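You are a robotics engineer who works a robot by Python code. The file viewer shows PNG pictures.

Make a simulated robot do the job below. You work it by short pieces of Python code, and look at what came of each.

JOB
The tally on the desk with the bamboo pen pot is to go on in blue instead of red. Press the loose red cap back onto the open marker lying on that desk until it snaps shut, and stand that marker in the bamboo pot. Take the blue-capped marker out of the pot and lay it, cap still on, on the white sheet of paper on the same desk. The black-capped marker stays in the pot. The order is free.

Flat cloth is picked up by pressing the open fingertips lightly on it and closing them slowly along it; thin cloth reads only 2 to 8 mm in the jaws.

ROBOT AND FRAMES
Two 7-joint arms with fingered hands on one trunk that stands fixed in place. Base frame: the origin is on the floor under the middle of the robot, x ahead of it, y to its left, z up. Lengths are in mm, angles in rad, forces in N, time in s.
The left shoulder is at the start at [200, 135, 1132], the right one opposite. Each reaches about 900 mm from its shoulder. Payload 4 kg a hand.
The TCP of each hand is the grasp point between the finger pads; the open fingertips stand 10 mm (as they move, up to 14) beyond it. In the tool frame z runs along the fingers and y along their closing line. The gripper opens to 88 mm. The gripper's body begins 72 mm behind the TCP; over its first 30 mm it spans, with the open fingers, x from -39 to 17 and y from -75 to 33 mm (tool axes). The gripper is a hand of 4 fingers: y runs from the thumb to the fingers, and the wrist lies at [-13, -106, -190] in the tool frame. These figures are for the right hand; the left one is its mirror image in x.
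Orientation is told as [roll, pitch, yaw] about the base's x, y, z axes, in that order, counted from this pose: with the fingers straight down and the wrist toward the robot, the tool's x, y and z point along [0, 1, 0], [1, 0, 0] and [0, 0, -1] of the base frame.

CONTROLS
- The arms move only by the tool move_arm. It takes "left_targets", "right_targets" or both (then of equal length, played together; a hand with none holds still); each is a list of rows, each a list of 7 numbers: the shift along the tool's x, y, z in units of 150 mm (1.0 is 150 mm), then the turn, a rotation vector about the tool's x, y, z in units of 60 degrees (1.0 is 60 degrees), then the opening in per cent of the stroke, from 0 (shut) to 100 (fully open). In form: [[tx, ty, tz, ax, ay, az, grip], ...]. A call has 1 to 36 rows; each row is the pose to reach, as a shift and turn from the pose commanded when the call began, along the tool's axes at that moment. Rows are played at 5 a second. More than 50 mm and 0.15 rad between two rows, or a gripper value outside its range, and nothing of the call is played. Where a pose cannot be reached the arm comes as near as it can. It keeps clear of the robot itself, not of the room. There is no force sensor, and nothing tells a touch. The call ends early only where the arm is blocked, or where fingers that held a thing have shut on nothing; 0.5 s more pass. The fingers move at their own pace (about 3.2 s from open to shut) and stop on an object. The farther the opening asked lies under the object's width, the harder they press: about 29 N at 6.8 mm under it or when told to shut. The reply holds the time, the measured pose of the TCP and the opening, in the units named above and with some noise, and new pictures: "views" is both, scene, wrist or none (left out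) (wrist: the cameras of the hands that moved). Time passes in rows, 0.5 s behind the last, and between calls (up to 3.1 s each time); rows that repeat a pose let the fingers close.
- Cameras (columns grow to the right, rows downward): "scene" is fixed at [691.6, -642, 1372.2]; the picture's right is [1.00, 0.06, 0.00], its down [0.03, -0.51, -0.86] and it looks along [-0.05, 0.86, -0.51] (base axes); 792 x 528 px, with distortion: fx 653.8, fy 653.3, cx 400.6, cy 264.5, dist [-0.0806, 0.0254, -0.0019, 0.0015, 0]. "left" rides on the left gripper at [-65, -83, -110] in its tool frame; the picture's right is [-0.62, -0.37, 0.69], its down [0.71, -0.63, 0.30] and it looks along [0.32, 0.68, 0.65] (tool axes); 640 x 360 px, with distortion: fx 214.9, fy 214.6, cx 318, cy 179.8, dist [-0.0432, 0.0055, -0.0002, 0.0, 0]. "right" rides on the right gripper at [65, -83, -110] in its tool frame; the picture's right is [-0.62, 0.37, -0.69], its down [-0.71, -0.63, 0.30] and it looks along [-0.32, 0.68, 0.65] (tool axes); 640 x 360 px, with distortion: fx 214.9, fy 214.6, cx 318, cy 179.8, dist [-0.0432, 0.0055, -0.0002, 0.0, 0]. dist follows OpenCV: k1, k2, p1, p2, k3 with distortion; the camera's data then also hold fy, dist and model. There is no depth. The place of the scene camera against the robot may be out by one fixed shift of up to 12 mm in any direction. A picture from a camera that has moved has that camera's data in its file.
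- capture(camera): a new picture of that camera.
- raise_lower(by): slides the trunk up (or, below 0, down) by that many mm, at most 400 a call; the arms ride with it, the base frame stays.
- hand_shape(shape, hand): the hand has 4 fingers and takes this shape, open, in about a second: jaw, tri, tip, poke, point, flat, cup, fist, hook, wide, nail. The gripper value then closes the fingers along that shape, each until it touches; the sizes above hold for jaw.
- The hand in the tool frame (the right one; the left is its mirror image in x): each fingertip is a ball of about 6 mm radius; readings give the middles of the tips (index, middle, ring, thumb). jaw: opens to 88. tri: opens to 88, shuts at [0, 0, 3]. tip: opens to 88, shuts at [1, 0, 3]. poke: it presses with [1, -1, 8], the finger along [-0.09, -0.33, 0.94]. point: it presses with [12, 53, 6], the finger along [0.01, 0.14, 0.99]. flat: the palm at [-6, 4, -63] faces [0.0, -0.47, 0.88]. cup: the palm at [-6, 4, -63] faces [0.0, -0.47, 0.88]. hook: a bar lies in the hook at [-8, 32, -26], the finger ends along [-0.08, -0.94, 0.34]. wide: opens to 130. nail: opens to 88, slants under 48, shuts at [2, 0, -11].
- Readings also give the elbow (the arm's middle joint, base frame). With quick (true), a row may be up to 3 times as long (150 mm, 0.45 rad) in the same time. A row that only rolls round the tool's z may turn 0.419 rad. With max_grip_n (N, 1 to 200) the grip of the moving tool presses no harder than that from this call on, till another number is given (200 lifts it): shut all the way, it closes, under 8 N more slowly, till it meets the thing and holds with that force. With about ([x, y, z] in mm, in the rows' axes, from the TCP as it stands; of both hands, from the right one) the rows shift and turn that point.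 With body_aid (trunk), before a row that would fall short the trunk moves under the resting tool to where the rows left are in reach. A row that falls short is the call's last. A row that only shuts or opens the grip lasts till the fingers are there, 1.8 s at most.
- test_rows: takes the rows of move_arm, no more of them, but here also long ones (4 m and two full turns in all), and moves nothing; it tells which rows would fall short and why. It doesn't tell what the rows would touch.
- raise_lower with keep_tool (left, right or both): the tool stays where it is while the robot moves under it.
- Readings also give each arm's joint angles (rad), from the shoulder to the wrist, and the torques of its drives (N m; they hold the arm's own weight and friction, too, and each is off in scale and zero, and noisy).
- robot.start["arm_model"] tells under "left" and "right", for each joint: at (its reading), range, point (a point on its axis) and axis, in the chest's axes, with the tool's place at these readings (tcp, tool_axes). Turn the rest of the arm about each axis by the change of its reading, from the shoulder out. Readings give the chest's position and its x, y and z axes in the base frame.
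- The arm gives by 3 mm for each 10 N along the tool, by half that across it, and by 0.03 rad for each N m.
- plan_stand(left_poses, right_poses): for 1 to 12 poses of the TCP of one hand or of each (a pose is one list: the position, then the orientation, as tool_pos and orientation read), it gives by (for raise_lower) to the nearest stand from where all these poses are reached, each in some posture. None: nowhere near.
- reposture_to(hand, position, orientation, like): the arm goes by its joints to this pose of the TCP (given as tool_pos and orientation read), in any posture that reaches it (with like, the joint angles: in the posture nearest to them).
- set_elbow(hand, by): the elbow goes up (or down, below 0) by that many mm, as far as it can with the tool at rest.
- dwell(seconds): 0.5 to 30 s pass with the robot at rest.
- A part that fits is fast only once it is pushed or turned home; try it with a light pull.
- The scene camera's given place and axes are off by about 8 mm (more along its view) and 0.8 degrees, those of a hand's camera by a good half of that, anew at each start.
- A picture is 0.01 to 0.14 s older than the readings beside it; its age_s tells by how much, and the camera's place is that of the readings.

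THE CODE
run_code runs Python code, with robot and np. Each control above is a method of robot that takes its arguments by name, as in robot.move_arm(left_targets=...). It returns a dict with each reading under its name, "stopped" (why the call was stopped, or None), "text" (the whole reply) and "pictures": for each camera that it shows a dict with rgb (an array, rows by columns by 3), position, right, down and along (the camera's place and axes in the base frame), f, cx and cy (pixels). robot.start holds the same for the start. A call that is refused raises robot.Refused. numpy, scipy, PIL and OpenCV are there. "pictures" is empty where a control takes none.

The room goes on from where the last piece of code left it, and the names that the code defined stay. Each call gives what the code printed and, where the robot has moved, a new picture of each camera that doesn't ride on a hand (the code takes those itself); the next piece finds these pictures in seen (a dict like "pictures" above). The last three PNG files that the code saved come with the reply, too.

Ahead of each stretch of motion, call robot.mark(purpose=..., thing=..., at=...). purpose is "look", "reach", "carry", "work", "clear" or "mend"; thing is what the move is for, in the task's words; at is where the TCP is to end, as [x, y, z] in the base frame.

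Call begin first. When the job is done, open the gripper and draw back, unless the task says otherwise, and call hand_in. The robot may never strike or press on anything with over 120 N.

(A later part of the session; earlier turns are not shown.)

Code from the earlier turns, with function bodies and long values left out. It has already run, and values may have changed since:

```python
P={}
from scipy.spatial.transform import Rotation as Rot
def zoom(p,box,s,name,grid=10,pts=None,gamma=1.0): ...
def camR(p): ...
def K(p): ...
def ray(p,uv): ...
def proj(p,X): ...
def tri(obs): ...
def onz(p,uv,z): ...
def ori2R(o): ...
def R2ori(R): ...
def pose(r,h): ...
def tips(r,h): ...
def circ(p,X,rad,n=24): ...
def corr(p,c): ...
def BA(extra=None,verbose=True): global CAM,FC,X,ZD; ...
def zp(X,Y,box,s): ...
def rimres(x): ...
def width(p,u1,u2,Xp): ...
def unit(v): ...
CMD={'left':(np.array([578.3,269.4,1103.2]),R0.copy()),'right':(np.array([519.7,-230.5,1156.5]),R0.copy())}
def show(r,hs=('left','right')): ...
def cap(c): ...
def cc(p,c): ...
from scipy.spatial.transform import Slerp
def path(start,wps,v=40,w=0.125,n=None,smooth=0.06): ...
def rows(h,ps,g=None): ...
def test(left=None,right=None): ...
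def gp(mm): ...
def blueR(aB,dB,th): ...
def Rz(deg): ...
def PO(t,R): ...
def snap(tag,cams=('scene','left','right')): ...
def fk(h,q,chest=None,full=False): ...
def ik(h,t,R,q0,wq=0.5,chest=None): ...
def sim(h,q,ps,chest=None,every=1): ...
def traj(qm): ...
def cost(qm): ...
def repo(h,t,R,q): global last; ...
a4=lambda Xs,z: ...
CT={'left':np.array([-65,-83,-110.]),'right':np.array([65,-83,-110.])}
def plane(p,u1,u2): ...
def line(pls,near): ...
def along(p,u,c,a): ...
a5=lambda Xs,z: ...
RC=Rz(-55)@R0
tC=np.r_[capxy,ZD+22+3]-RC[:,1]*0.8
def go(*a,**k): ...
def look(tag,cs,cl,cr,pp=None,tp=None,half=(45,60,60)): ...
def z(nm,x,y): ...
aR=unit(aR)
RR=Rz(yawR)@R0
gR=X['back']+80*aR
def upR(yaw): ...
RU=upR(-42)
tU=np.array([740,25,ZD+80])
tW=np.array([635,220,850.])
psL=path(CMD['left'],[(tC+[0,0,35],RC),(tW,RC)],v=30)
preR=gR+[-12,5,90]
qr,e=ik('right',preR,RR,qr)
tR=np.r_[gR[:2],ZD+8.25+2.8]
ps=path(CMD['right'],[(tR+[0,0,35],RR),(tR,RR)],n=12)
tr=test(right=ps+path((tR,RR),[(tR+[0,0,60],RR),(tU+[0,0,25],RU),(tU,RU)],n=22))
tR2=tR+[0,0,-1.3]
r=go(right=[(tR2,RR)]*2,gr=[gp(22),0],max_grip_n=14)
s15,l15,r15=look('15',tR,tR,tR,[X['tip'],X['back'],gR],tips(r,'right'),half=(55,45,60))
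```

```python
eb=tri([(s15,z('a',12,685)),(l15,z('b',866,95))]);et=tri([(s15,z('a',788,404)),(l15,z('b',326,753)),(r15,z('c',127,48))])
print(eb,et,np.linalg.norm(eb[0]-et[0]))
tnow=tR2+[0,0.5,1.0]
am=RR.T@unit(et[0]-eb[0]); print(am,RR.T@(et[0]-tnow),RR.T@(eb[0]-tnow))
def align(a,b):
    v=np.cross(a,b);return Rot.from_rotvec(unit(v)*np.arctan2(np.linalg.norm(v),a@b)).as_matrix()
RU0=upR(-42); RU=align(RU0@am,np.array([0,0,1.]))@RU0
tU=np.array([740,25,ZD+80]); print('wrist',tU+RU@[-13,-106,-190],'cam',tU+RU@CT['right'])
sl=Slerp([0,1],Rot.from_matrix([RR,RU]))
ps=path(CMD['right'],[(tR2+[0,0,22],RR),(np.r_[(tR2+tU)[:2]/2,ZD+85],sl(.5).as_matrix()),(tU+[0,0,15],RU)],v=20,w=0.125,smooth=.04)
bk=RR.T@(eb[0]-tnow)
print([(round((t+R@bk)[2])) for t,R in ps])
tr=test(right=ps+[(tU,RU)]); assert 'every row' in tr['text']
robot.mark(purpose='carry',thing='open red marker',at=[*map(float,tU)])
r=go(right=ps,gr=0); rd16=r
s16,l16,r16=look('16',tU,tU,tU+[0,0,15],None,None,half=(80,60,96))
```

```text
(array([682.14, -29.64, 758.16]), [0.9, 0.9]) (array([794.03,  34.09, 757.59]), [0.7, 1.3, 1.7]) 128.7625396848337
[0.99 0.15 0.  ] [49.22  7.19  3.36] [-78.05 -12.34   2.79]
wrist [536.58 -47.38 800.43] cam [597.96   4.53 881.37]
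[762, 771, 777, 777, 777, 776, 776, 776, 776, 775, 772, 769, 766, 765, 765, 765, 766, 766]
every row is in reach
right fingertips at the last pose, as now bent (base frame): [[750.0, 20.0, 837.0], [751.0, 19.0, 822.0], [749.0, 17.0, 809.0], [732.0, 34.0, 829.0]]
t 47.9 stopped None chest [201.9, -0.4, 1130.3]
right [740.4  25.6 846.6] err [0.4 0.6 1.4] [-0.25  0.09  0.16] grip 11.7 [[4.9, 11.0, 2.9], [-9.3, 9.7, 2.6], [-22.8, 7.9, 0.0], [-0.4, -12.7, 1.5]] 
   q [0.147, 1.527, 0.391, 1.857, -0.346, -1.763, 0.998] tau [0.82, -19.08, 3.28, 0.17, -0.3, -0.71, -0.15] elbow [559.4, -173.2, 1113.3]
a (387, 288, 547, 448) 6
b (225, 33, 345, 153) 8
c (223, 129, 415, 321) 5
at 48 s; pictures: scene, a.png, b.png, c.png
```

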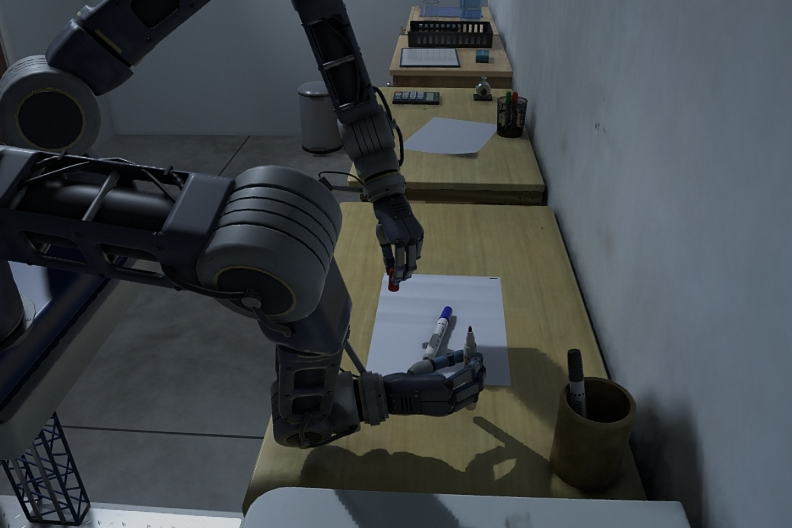

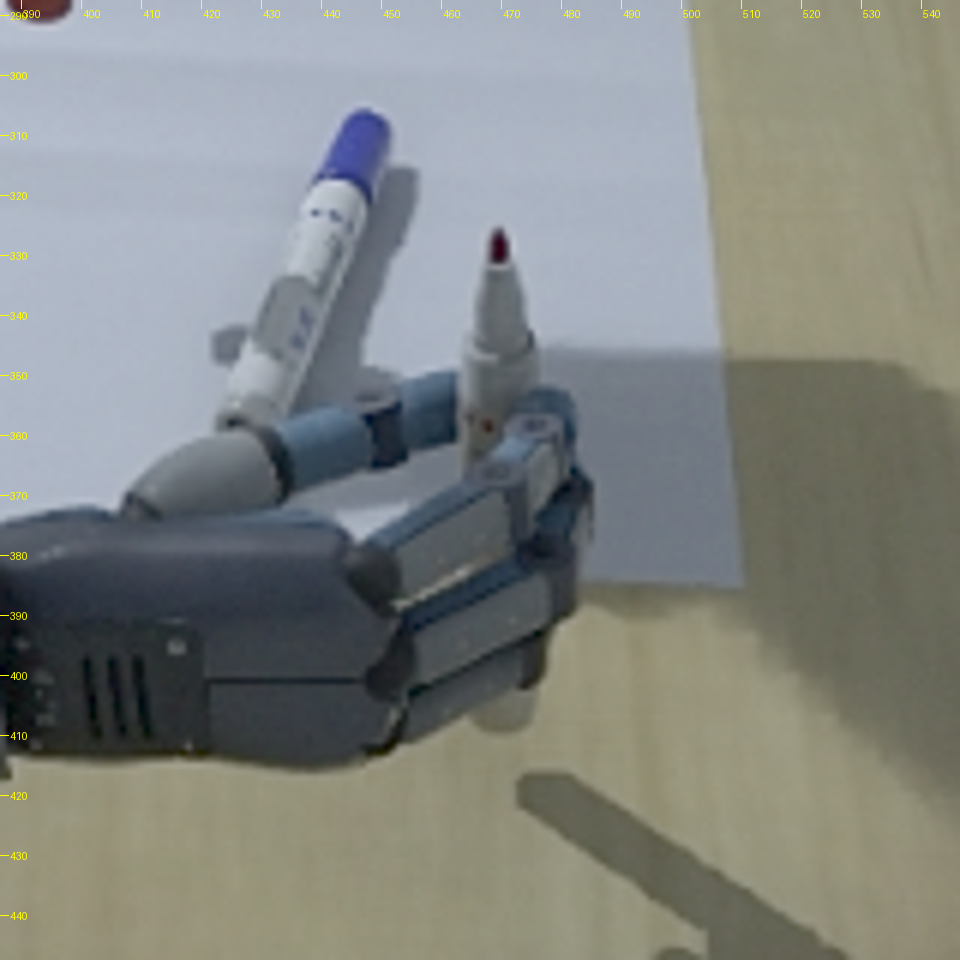

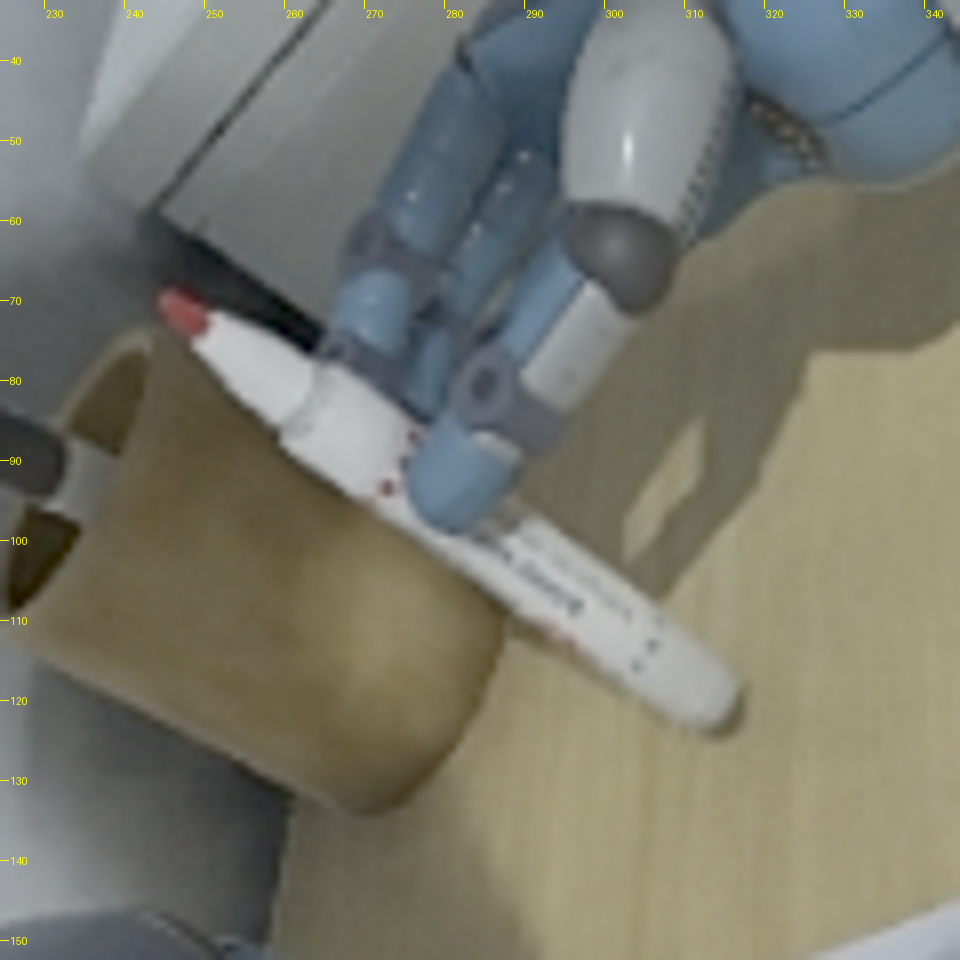

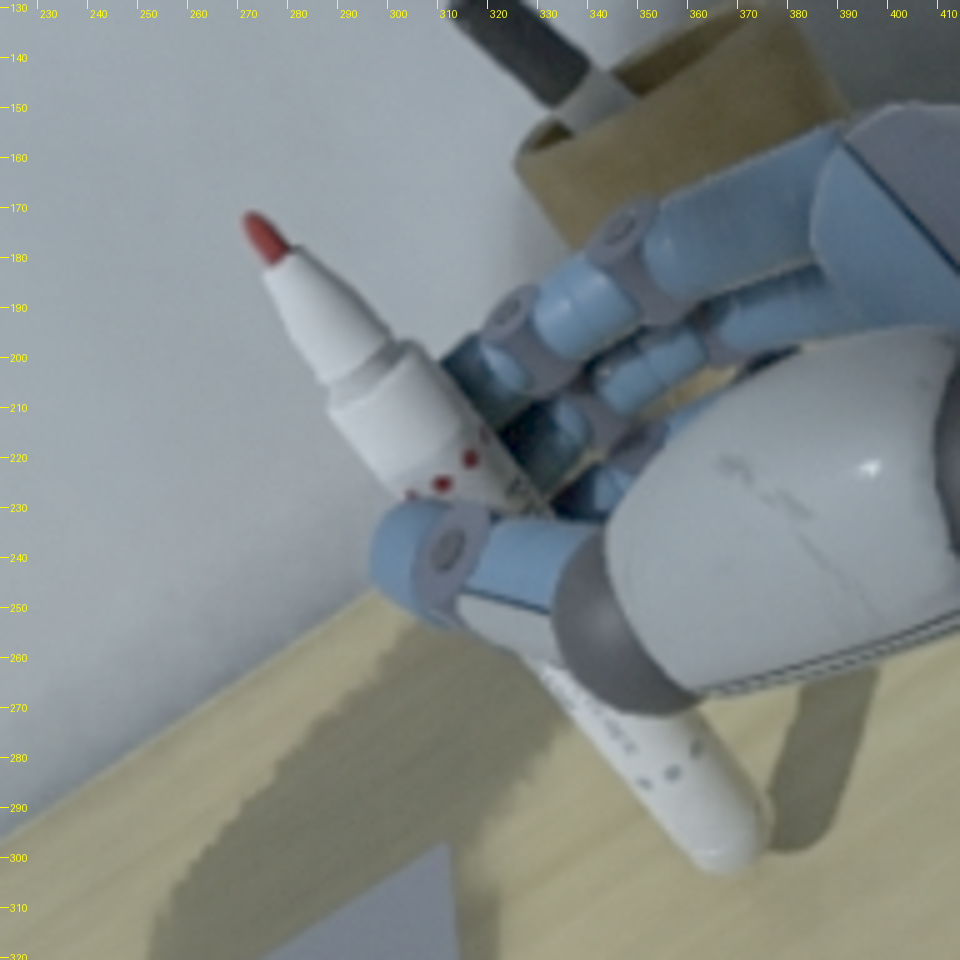

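```python
et=tri([(s16,z('a',499,229)),(l16,z('b',163,295)),(r16,z('c',248,213))]);eb=tri([(s16,z('a',501,712)),(l16,z('b',712,702)),(r16,z('c',729,846))])
es=tri([(s16,z('a',502,345)),(l16,z('b',310,405)),(r16,z('c',370,378))])
print(et,es,eb,np.linalg.norm(et[0]-eb[0]),unit(et[0]-eb[0]))
t,R,J=fk('right',r['right_joint angles'],full=True); ax6=unit(np.cross(J[5]-J[4],J[6]-J[5]));print(J[4:],ax6)
print('cam tcp',P['right16']['position']-RU@CT['right']-CMD['right'][0],P['left16']['position']-RC@CT['left']-CMD['left'][0])
s17,l17,r17=look('17',tW-[0,0,8],tW,None,None,None,half=(24,48,40))
zoom(s17,(240,330,520,500),5,'c.png',gamma=.45,pts=np.vstack([circ(s17,J[5],35,40),proj(s17,[J[5],J[5]+40*ax6,J[5]-40*ax6,np.r_[J[5][:2],ZD]])]))
```

```text
(array([740.07,  29.73, 893.29]), [0.5, 1.2, 1.1]) (array([742.25,  29.54, 864.69]), [0.7, 0.9, 1.3]) (array([747.9 ,  29.09, 763.08]), [0.8, 0.6, 1.3]) 130.4492039053677 [-0.06  0.    1.  ]
[[ 577.28 -135.16 1012.23]
 [ 536.51  -48.76  816.96]
 [ 604.81  -35.03  823.58]] [ 0.22 -0.87 -0.43]
cam tcp [ 0.04  0.47 -0.17] [2.05 0.89 0.4 ]
a (371, 254, 419, 302) 20
b (277, 168, 373, 264) 10
at 48 s; pictures: a.png, b.png, c.png
```

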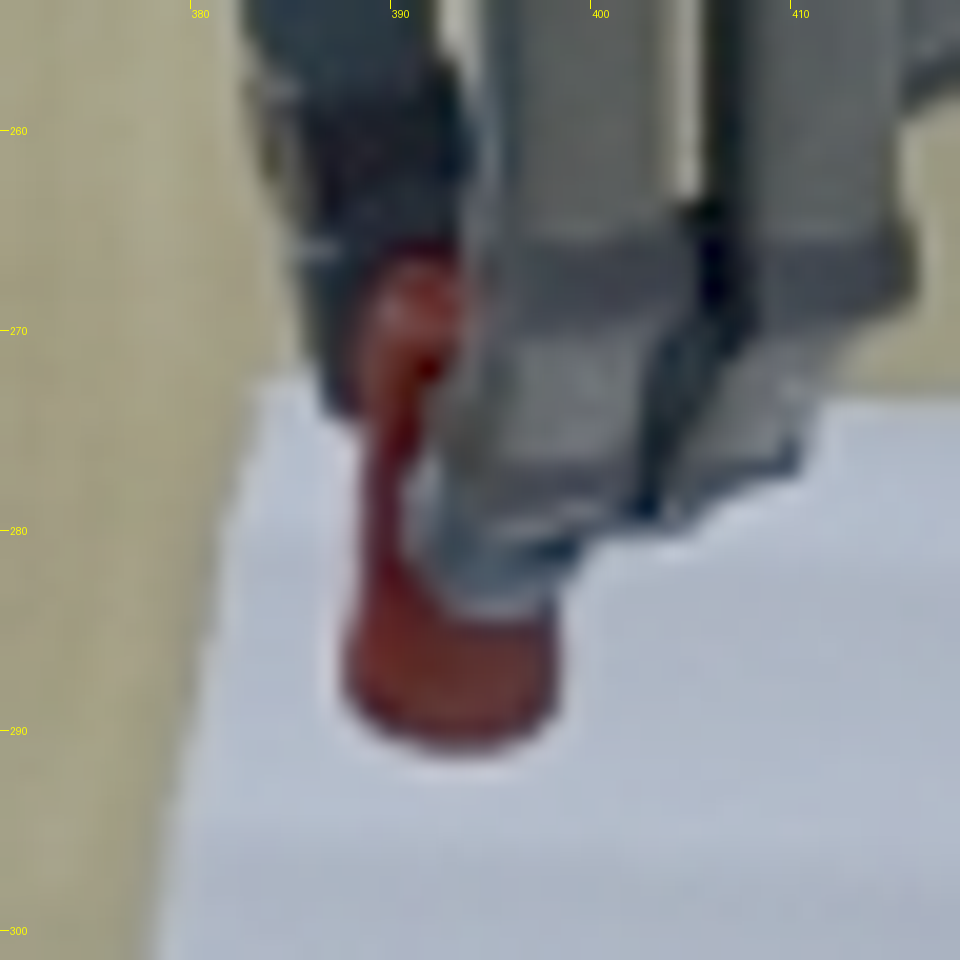

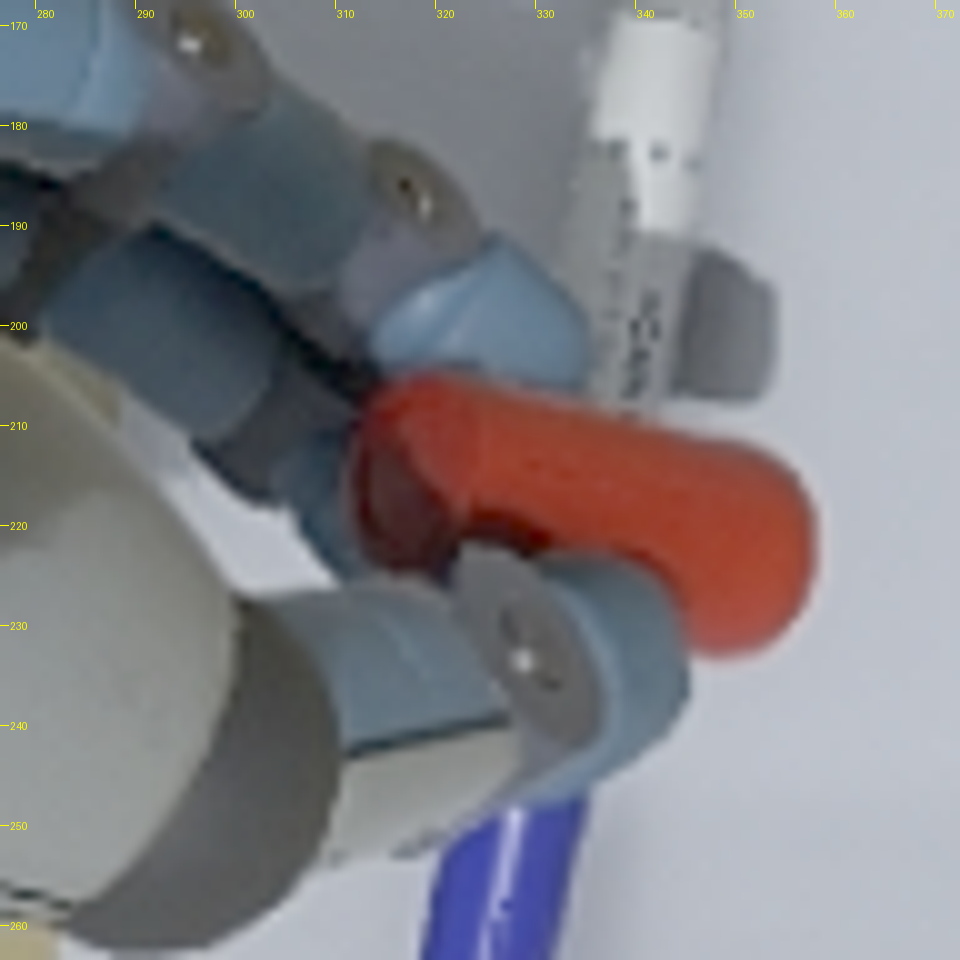

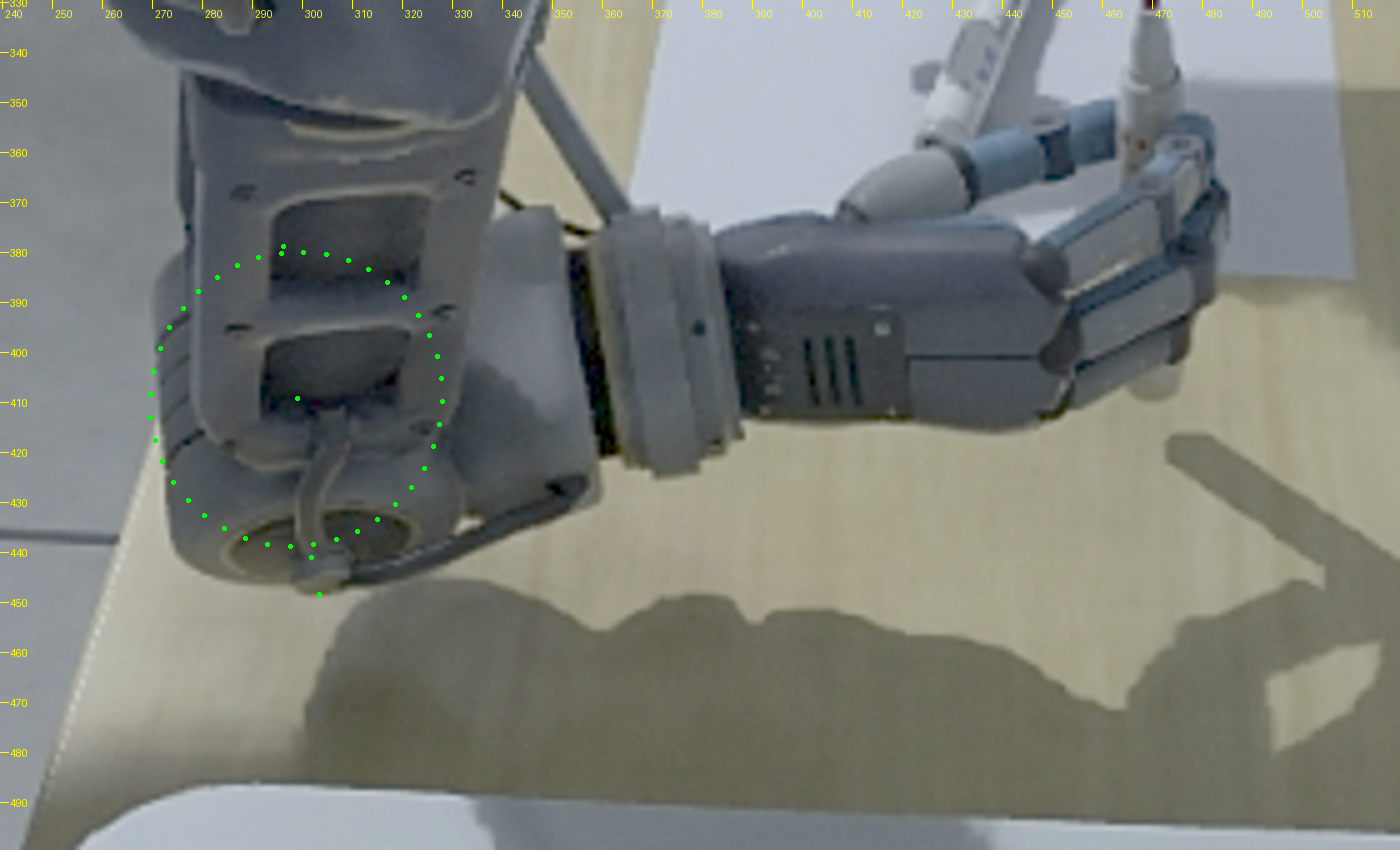

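```python
cm=tri([(s17,z('a',452,683)),(l17,z('b',733,548))]);ctp=tri([(s17,z('a',452,310)),(l17,z('b',418,472))])
tl=P['left17']['position']-RC@CT['left']
print(cm,ctp,unit(ctp[0]-cm[0]),np.linalg.norm(ctp[0]-cm[0]),RC.T@(cm[0]-tl))
mo=RC.T@(cm[0]-tl)
ax=unit(et[0]-eb[0]); A=align(ax,np.array([0,0,1.])); t0=CMD['right'][0]
RU2=A@RU; tU2=t0+[0,0,-13.5]; tipP=tU2+A@(et[0]-t0); print('tip',tipP)
tA=tipP+[0,0,9]-RC@mo-[0.7,0.5,0]
psL=path(CMD['left'],[(tA+[-30,55,10],RC),(tA,RC)],n=12)
psR=path(CMD['right'],[(tU2,RU2)],n=8)+[(tU2,RU2)]*4
tr=test(left=psL+[(tA-[0,0,45],RC)],right=psR+psR[-1:]); assert 'every row' in tr['text']
robot.mark(purpose='carry',thing='red cap',at=[*map(float,tA)])
r=go(left=psL,right=psR,gl=0,gr=0); rd18=r
s18,l18,r18=look('18',tipP,tipP,tipP,None,None,half=(40,48,60))
```

```text
(array([632.13, 220.39, 824.16]), [0.1, 0.1]) (array([632.9 , 220.51, 858.22]), [1.0, 1.0]) [0.02 0.   1.  ] 34.07013284623252 [-4.32 -2.41 26.24]
tip [742.96  29.49 879.72]
every row is in reach
left fingertips at the last pose, as now bent (base frame): [[747.0, 17.0, 867.0], [757.0, 30.0, 867.0], [763.0, 44.0, 925.0], [740.0, 39.0, 868.0]]
right fingertips at the last pose, as now bent (base frame): [[750.0, 20.0, 838.0], [750.0, 20.0, 824.0], [747.0, 17.0, 810.0], [732.0, 35.0, 830.0]]
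t 51.4 stopped None chest [201.9, -0.6, 1130.8]
left [749.2  28.2 915. ] err [ 2.02 -1.3   0.04] [-0.3  -0.07 -0.  ] grip 6.9 [[-6.7, 9.8, 2.6], [7.3, 4.9, 3.6], [20.5, -2.7, -54.7], [-0.1, -12.4, 1.9]] 
   q [0.084, 0.824, 0.147, 1.738, -1.969, -0.45, 1.127] tau [-0.08, -18.6, 1.38, -4.26, 0.16, -0.26, -0.03] elbow [491.0, 155.1, 1349.1]
right [740.1  23.6 832.2] err [ 0.1 -1.4  0.5] [-0.16 -0.14  0.04] grip 11.8 [[4.9, 11.0, 2.9], [-9.3, 9.7, 2.6], [-23.8, 8.0, 0.0], [-0.4, -12.7, 1.5]] 
   q [0.152, 1.536, 0.396, 1.855, -0.328, -1.716, 1.011] tau [0.21, -18.71, 3.3, 0.02, -0.38, -0.69, -0.12] elbow [558.9, -172.3, 1110.7]
a (432, 295, 512, 375) 12
b (311, 177, 407, 273) 10
c (212, 114, 332, 234) 8
at 51 s; pictures: scene, a.png, b.png, c.png
```

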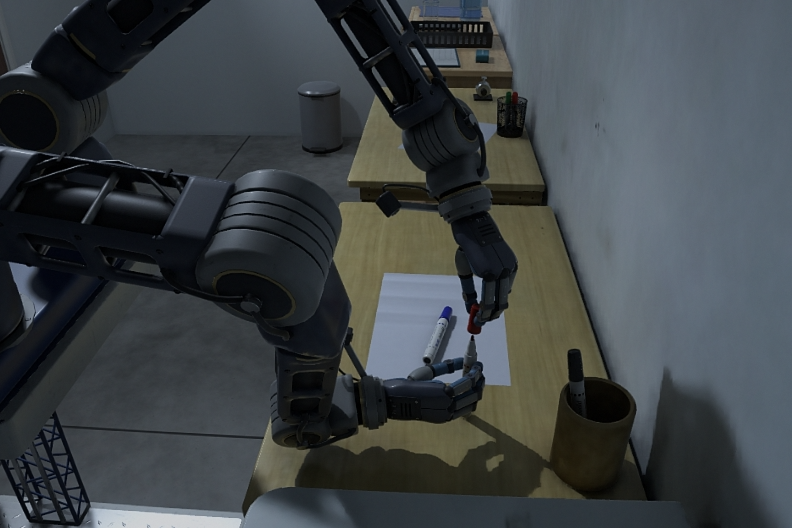

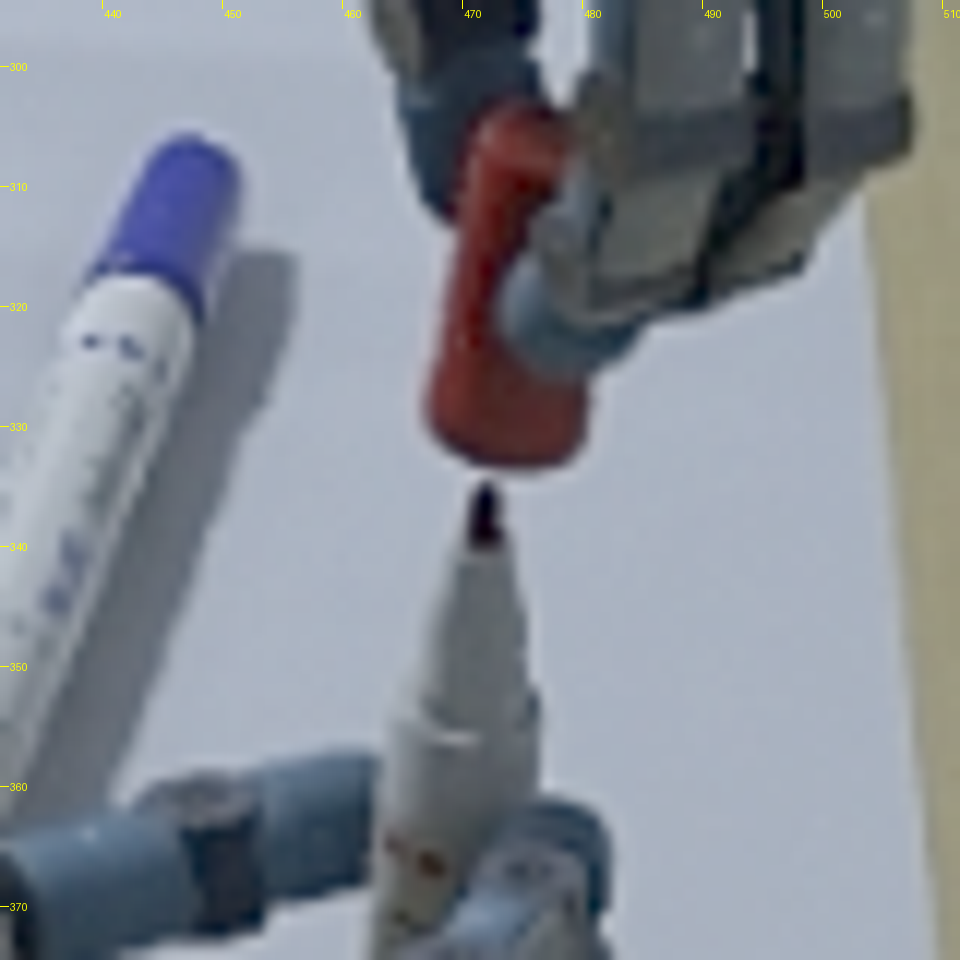

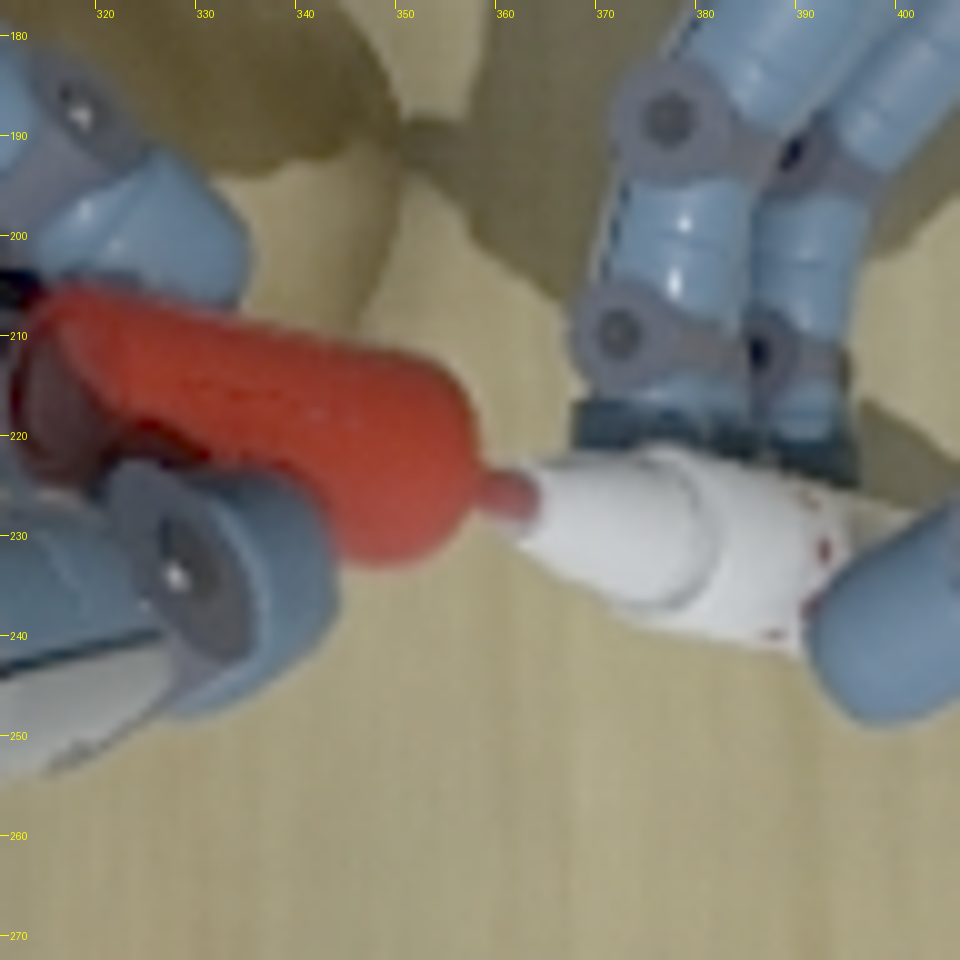

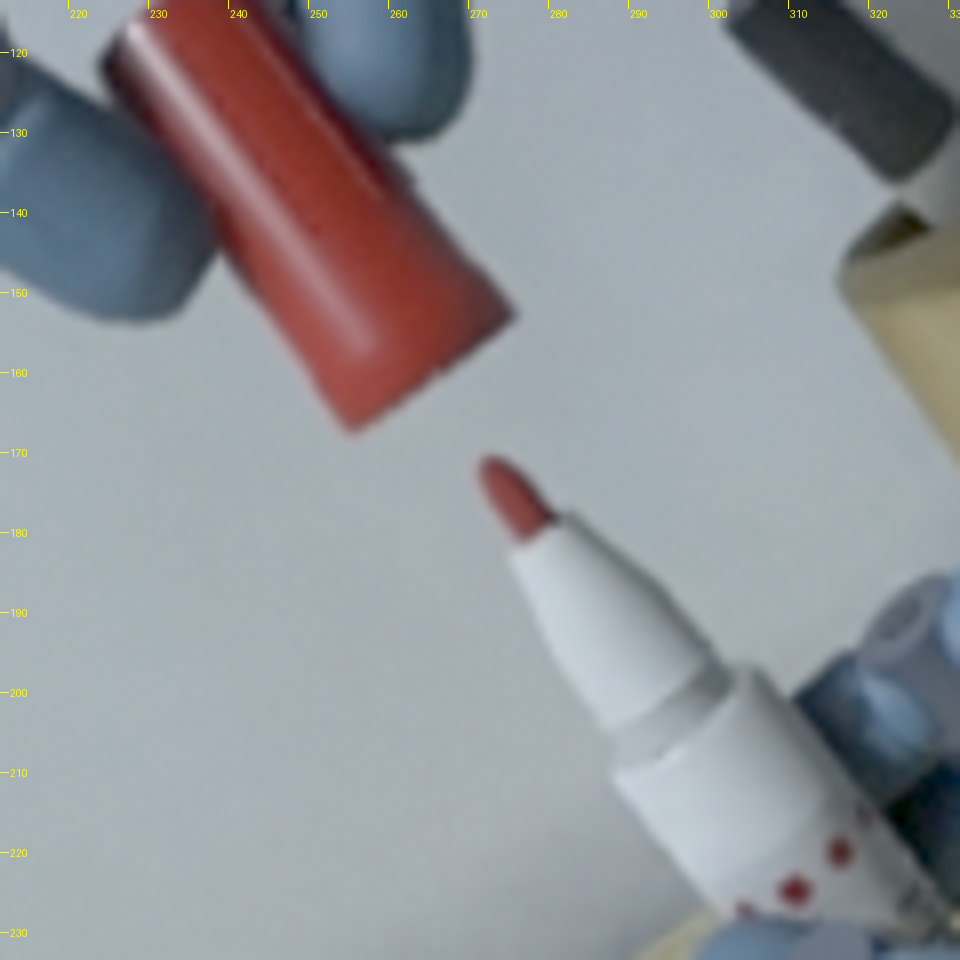

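```python
M=tri([(s18,z('a',508,415)),(r18,z('c',435,374))]);Tp=tri([(s18,z('a',487,481)),(r18,z('c',487,457))]);Sh=tri([(s18,z('a',465,718)),(r18,z('c',681,717))]);Ct=tri([(s18,z('a',540,140)),(r18,z('c',166,12))])
print(M,Tp,Sh,Ct);print('off',M[0]-Tp[0],'marker',unit(Tp[0]-Sh[0]),np.linalg.norm(Tp[0]-Sh[0]),'cap',unit(Ct[0]-M[0]),np.linalg.norm(Ct[0]-M[0]))
print(tri([(s18,z('a',508,415)),(l18,z('b',395,460)),(r18,z('c',435,374))]),tri([(s18,z('a',465,718)),(l18,z('b',660,540)),(r18,z('c',681,717))]))
zoom(r18,(190,80,420,340),4,'c.png',gamma=.6,pts=proj(r18,[np.r_[Sh[0][:2],zz] for zz in np.arange(ZD,930,10)]))
zoom(s18,(430,290,520,430),8,'a.png',gamma=.5,pts=proj(s18,[np.r_[Sh[0][:2],zz] for zz in np.arange(ZD,930,10)]))
```

```text
(array([744.85,  27.7 , 889.34]), [0.6, 0.6]) (array([743.17,  27.93, 881.21]), [0.2, 0.2]) (array([742.72,  27.4 , 852.4 ]), [1.1, 1.1]) (array([746.05,  27.44, 923.78]), [0.4, 0.4])
off [ 1.68 -0.23  8.13] marker [0.02 0.02 1.  ] 28.81213352231385 cap [ 0.03 -0.01  1.  ] 34.46666787195393
(array([744.94,  28.17, 889.11]), [0.5, 0.5, 0.8]) (array([743.06,  28.46, 851.84]), [1.4, 1.1, 1.4])
at 51 s; pictures: c.png, a.png
```

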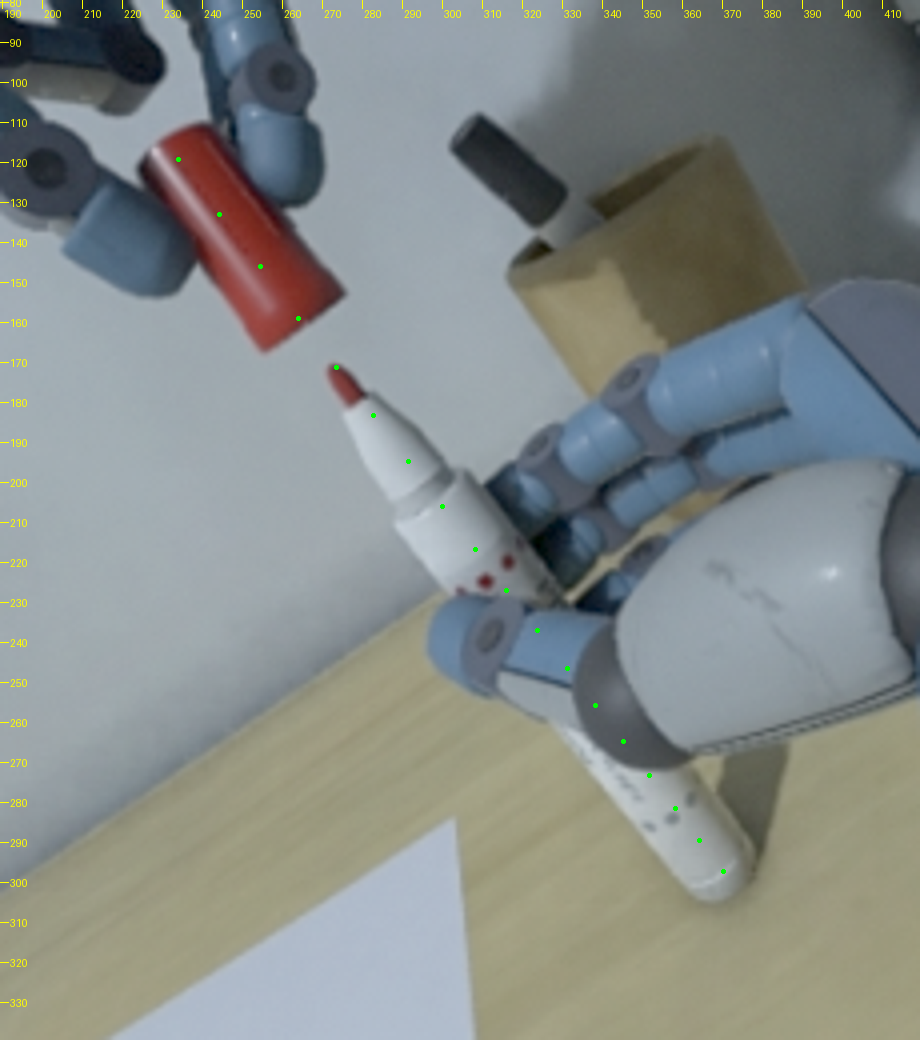

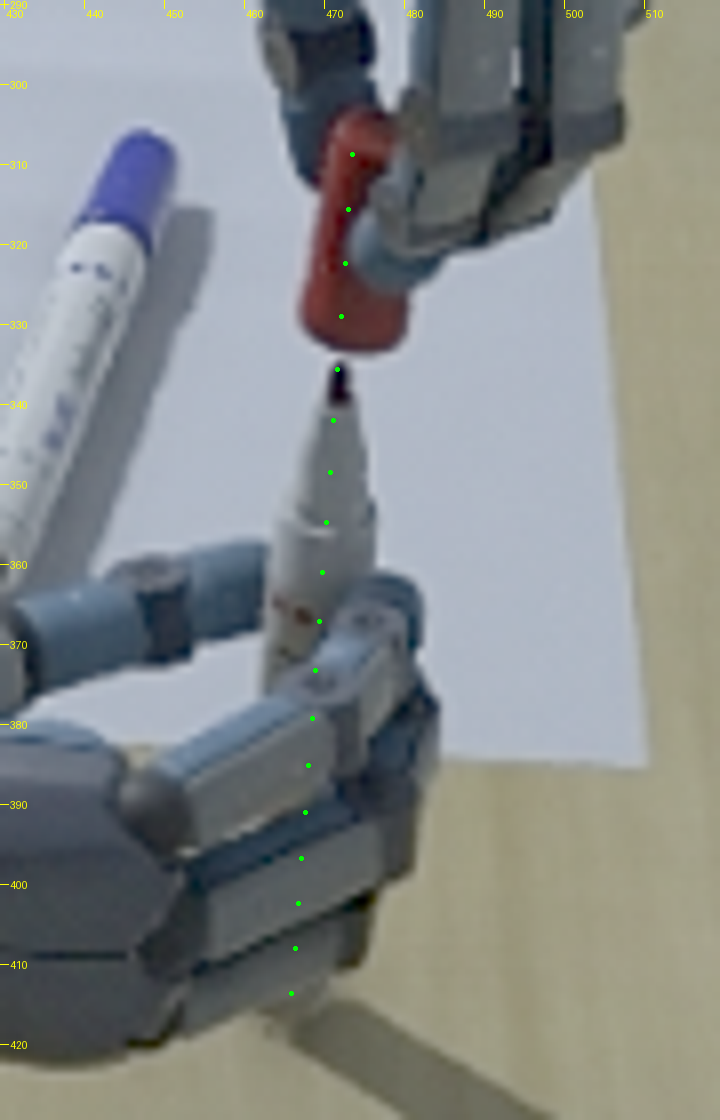

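```python
A=Rot.from_rotvec(np.radians([-0.3,-1.2,0])).as_matrix(); RC2=A@RC
mouth0=tA+RC@mo
def capPose(dz,dxy=(-2.0,0.1)): return (mouth0+[dxy[0],dxy[1],-dz]-RC2@mo,RC2)
robot.mark(purpose='work',thing='red cap',at=[*map(float,capPose(38)[0])])
r=go(left=[capPose(d) for d in (4,10,17,23,28,32,35)],gl=0); show(r,['right']); rd19=r
seat=Sh[0]
s19,l19,r19=look('19',seat,seat,seat+[0,0,5],None,None,half=(40,48,60))
```

```text
t 53.2 stopped None chest [202.0, -0.6, 1130.8]
left [744.5  30.3 880.6] err [-0.13  0.56  0.54] [0.14 0.04 0.06] grip 6.9 [[-6.7, 9.8, 2.6], [7.3, 4.9, 3.6], [20.5, -2.7, -54.7], [-0.1, -12.4, 1.9]] 
   q [0.145, 0.897, 0.227, 1.754, -1.855, -0.372, 0.944] tau [0.36, -18.23, 2.01, -3.77, 0.17, -0.1, -0.06] elbow [502.9, 173.9, 1329.2]
t 53.2 stopped None chest [202.0, -0.6, 1130.8]
right [739.9  23.8 832.2] err [-0.1 -1.2  0.5] [-0.16 -0.14  0.04] grip 11.6 [[4.9, 11.0, 2.9], [-9.3, 9.7, 2.6], [-23.8, 8.0, 0.0], [-0.4, -12.7, 1.5]] 
   q [0.152, 1.536, 0.396, 1.855, -0.328, -1.716, 1.011] tau [0.64, -18.1, 3.1, -0.04, -0.28, -0.82, -0.13] elbow [557.3, -174.3, 1109.3]
a (430, 313, 510, 393) 12
b (303, 173, 399, 269) 10
c (234, 138, 354, 258) 8
at 53 s; pictures: scene, a.png, b.png, c.png
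```

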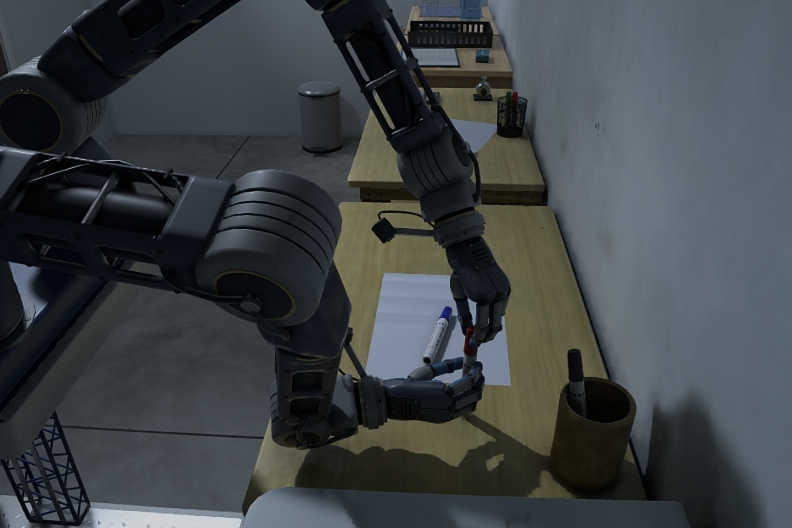

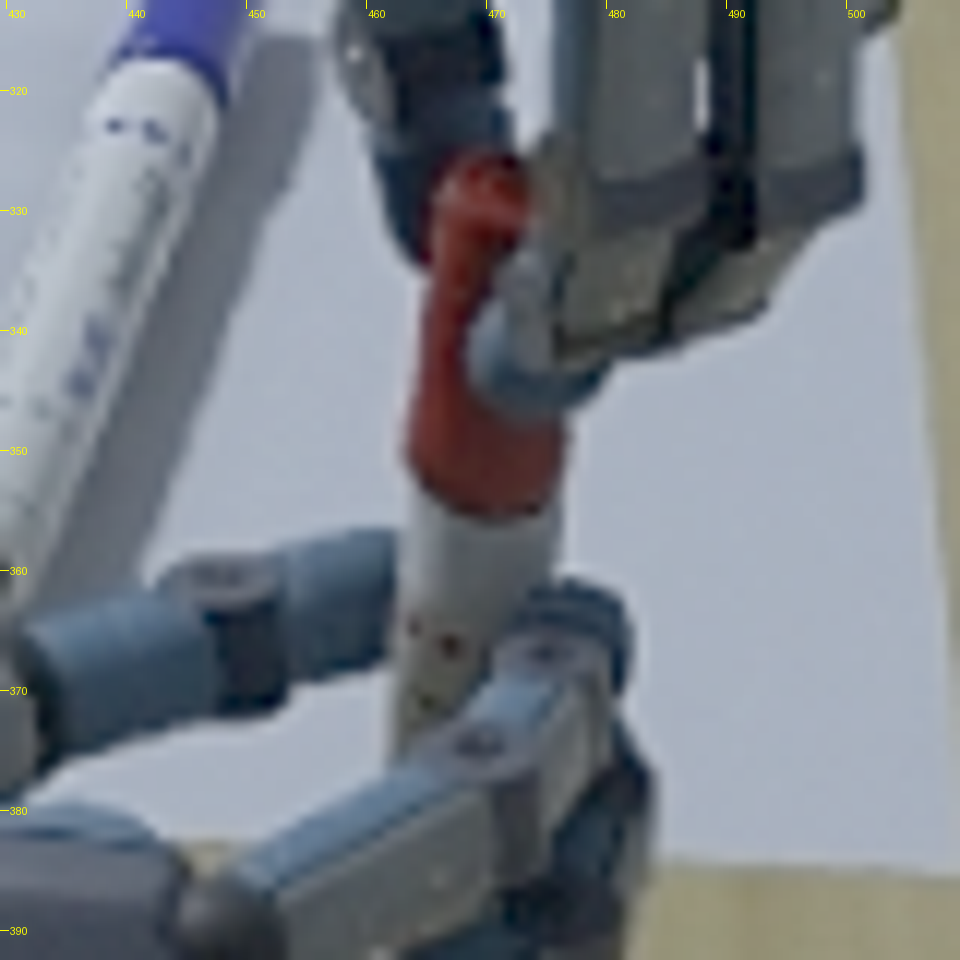

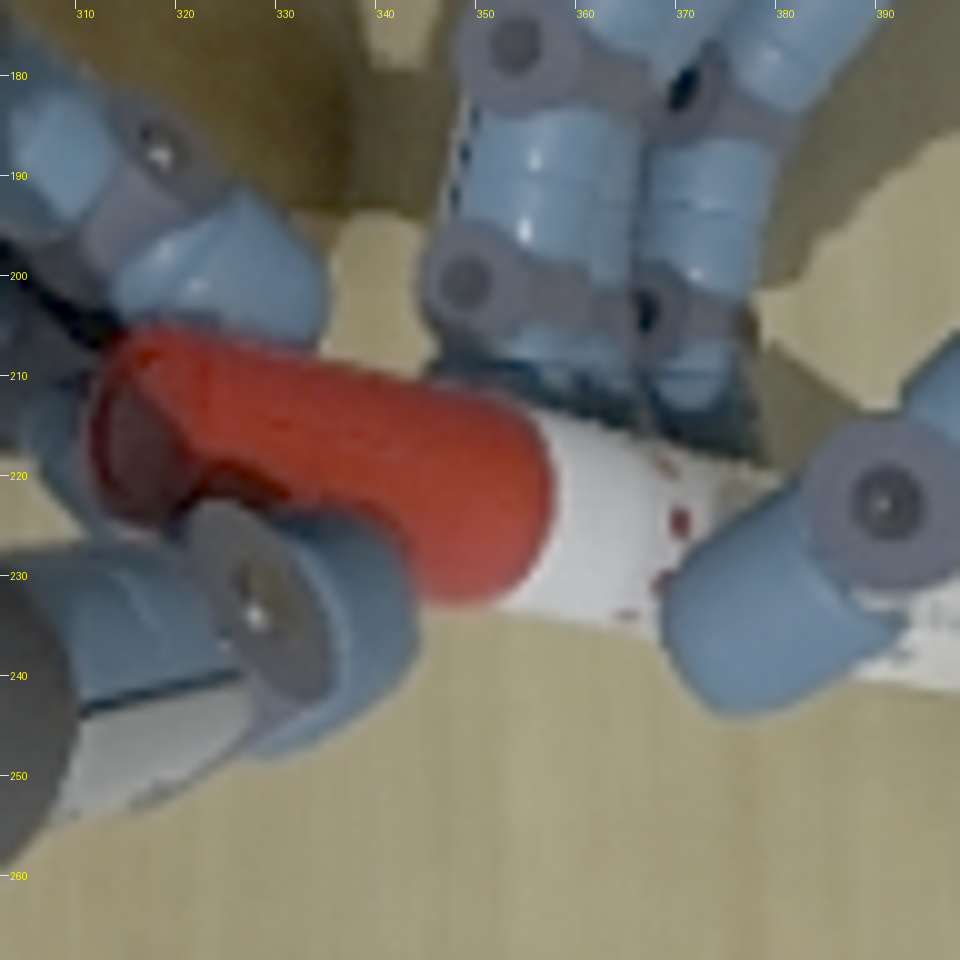

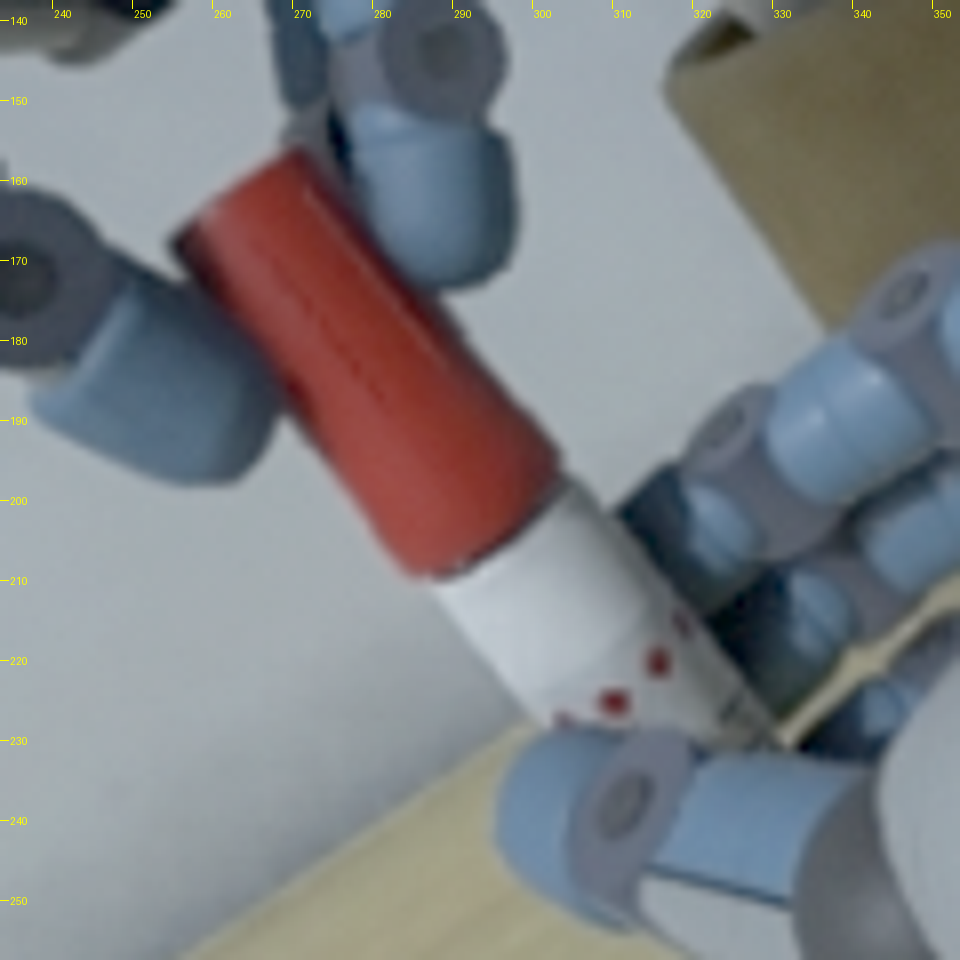

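```python
r=go(left=[capPose(d) for d in (35.2,35.6,36.5,38,40,42,44)],gl=0,max_grip_n=28); show(r,['right']); rd20=r
s20,l20,r20=look('20',seat,seat,seat+[0,0,5],None,None,half=(40,48,60))
```

```text
t 55.0 stopped None chest [201.7, -0.6, 1130.0]
left [746.   29.5 876.3] err [ 1.37 -0.24  5.24] [-0.02  0.06  0.29] grip 3.7 [[-6.9, 13.7, 4.2], [7.4, -4.8, -2.1], [20.5, -2.7, -54.7], [-2.1, -8.1, 0.6]] 
   q [0.176, 0.915, 0.269, 1.749, -1.869, -0.346, 0.941] tau [-1.53, -12.61, 1.28, -0.73, -0.36, 0.25, -0.15] elbow [501.8, 179.0, 1322.3]
t 55.0 stopped None chest [201.7, -0.6, 1130.0]
right [740.5  23.9 831.2] err [ 0.5 -1.1 -0.5] [-0.16 -0.14 -0.19] grip 11.6 [[4.9, 11.0, 2.9], [-9.3, 9.7, 2.6], [-24.6, 6.9, -1.3], [1.2, -12.7, 1.9]] 
   q [0.154, 1.536, 0.396, 1.855, -0.326, -1.716, 1.012] tau [-0.87, -19.66, 4.74, 0.64, -1.11, -0.79, -0.17] elbow [557.6, -172.1, 1108.8]
a (430, 313, 510, 393) 12
b (299, 173, 395, 269) 10
c (230, 140, 350, 260) 8
at 55 s; pictures: scene, a.png, b.png, c.png
```

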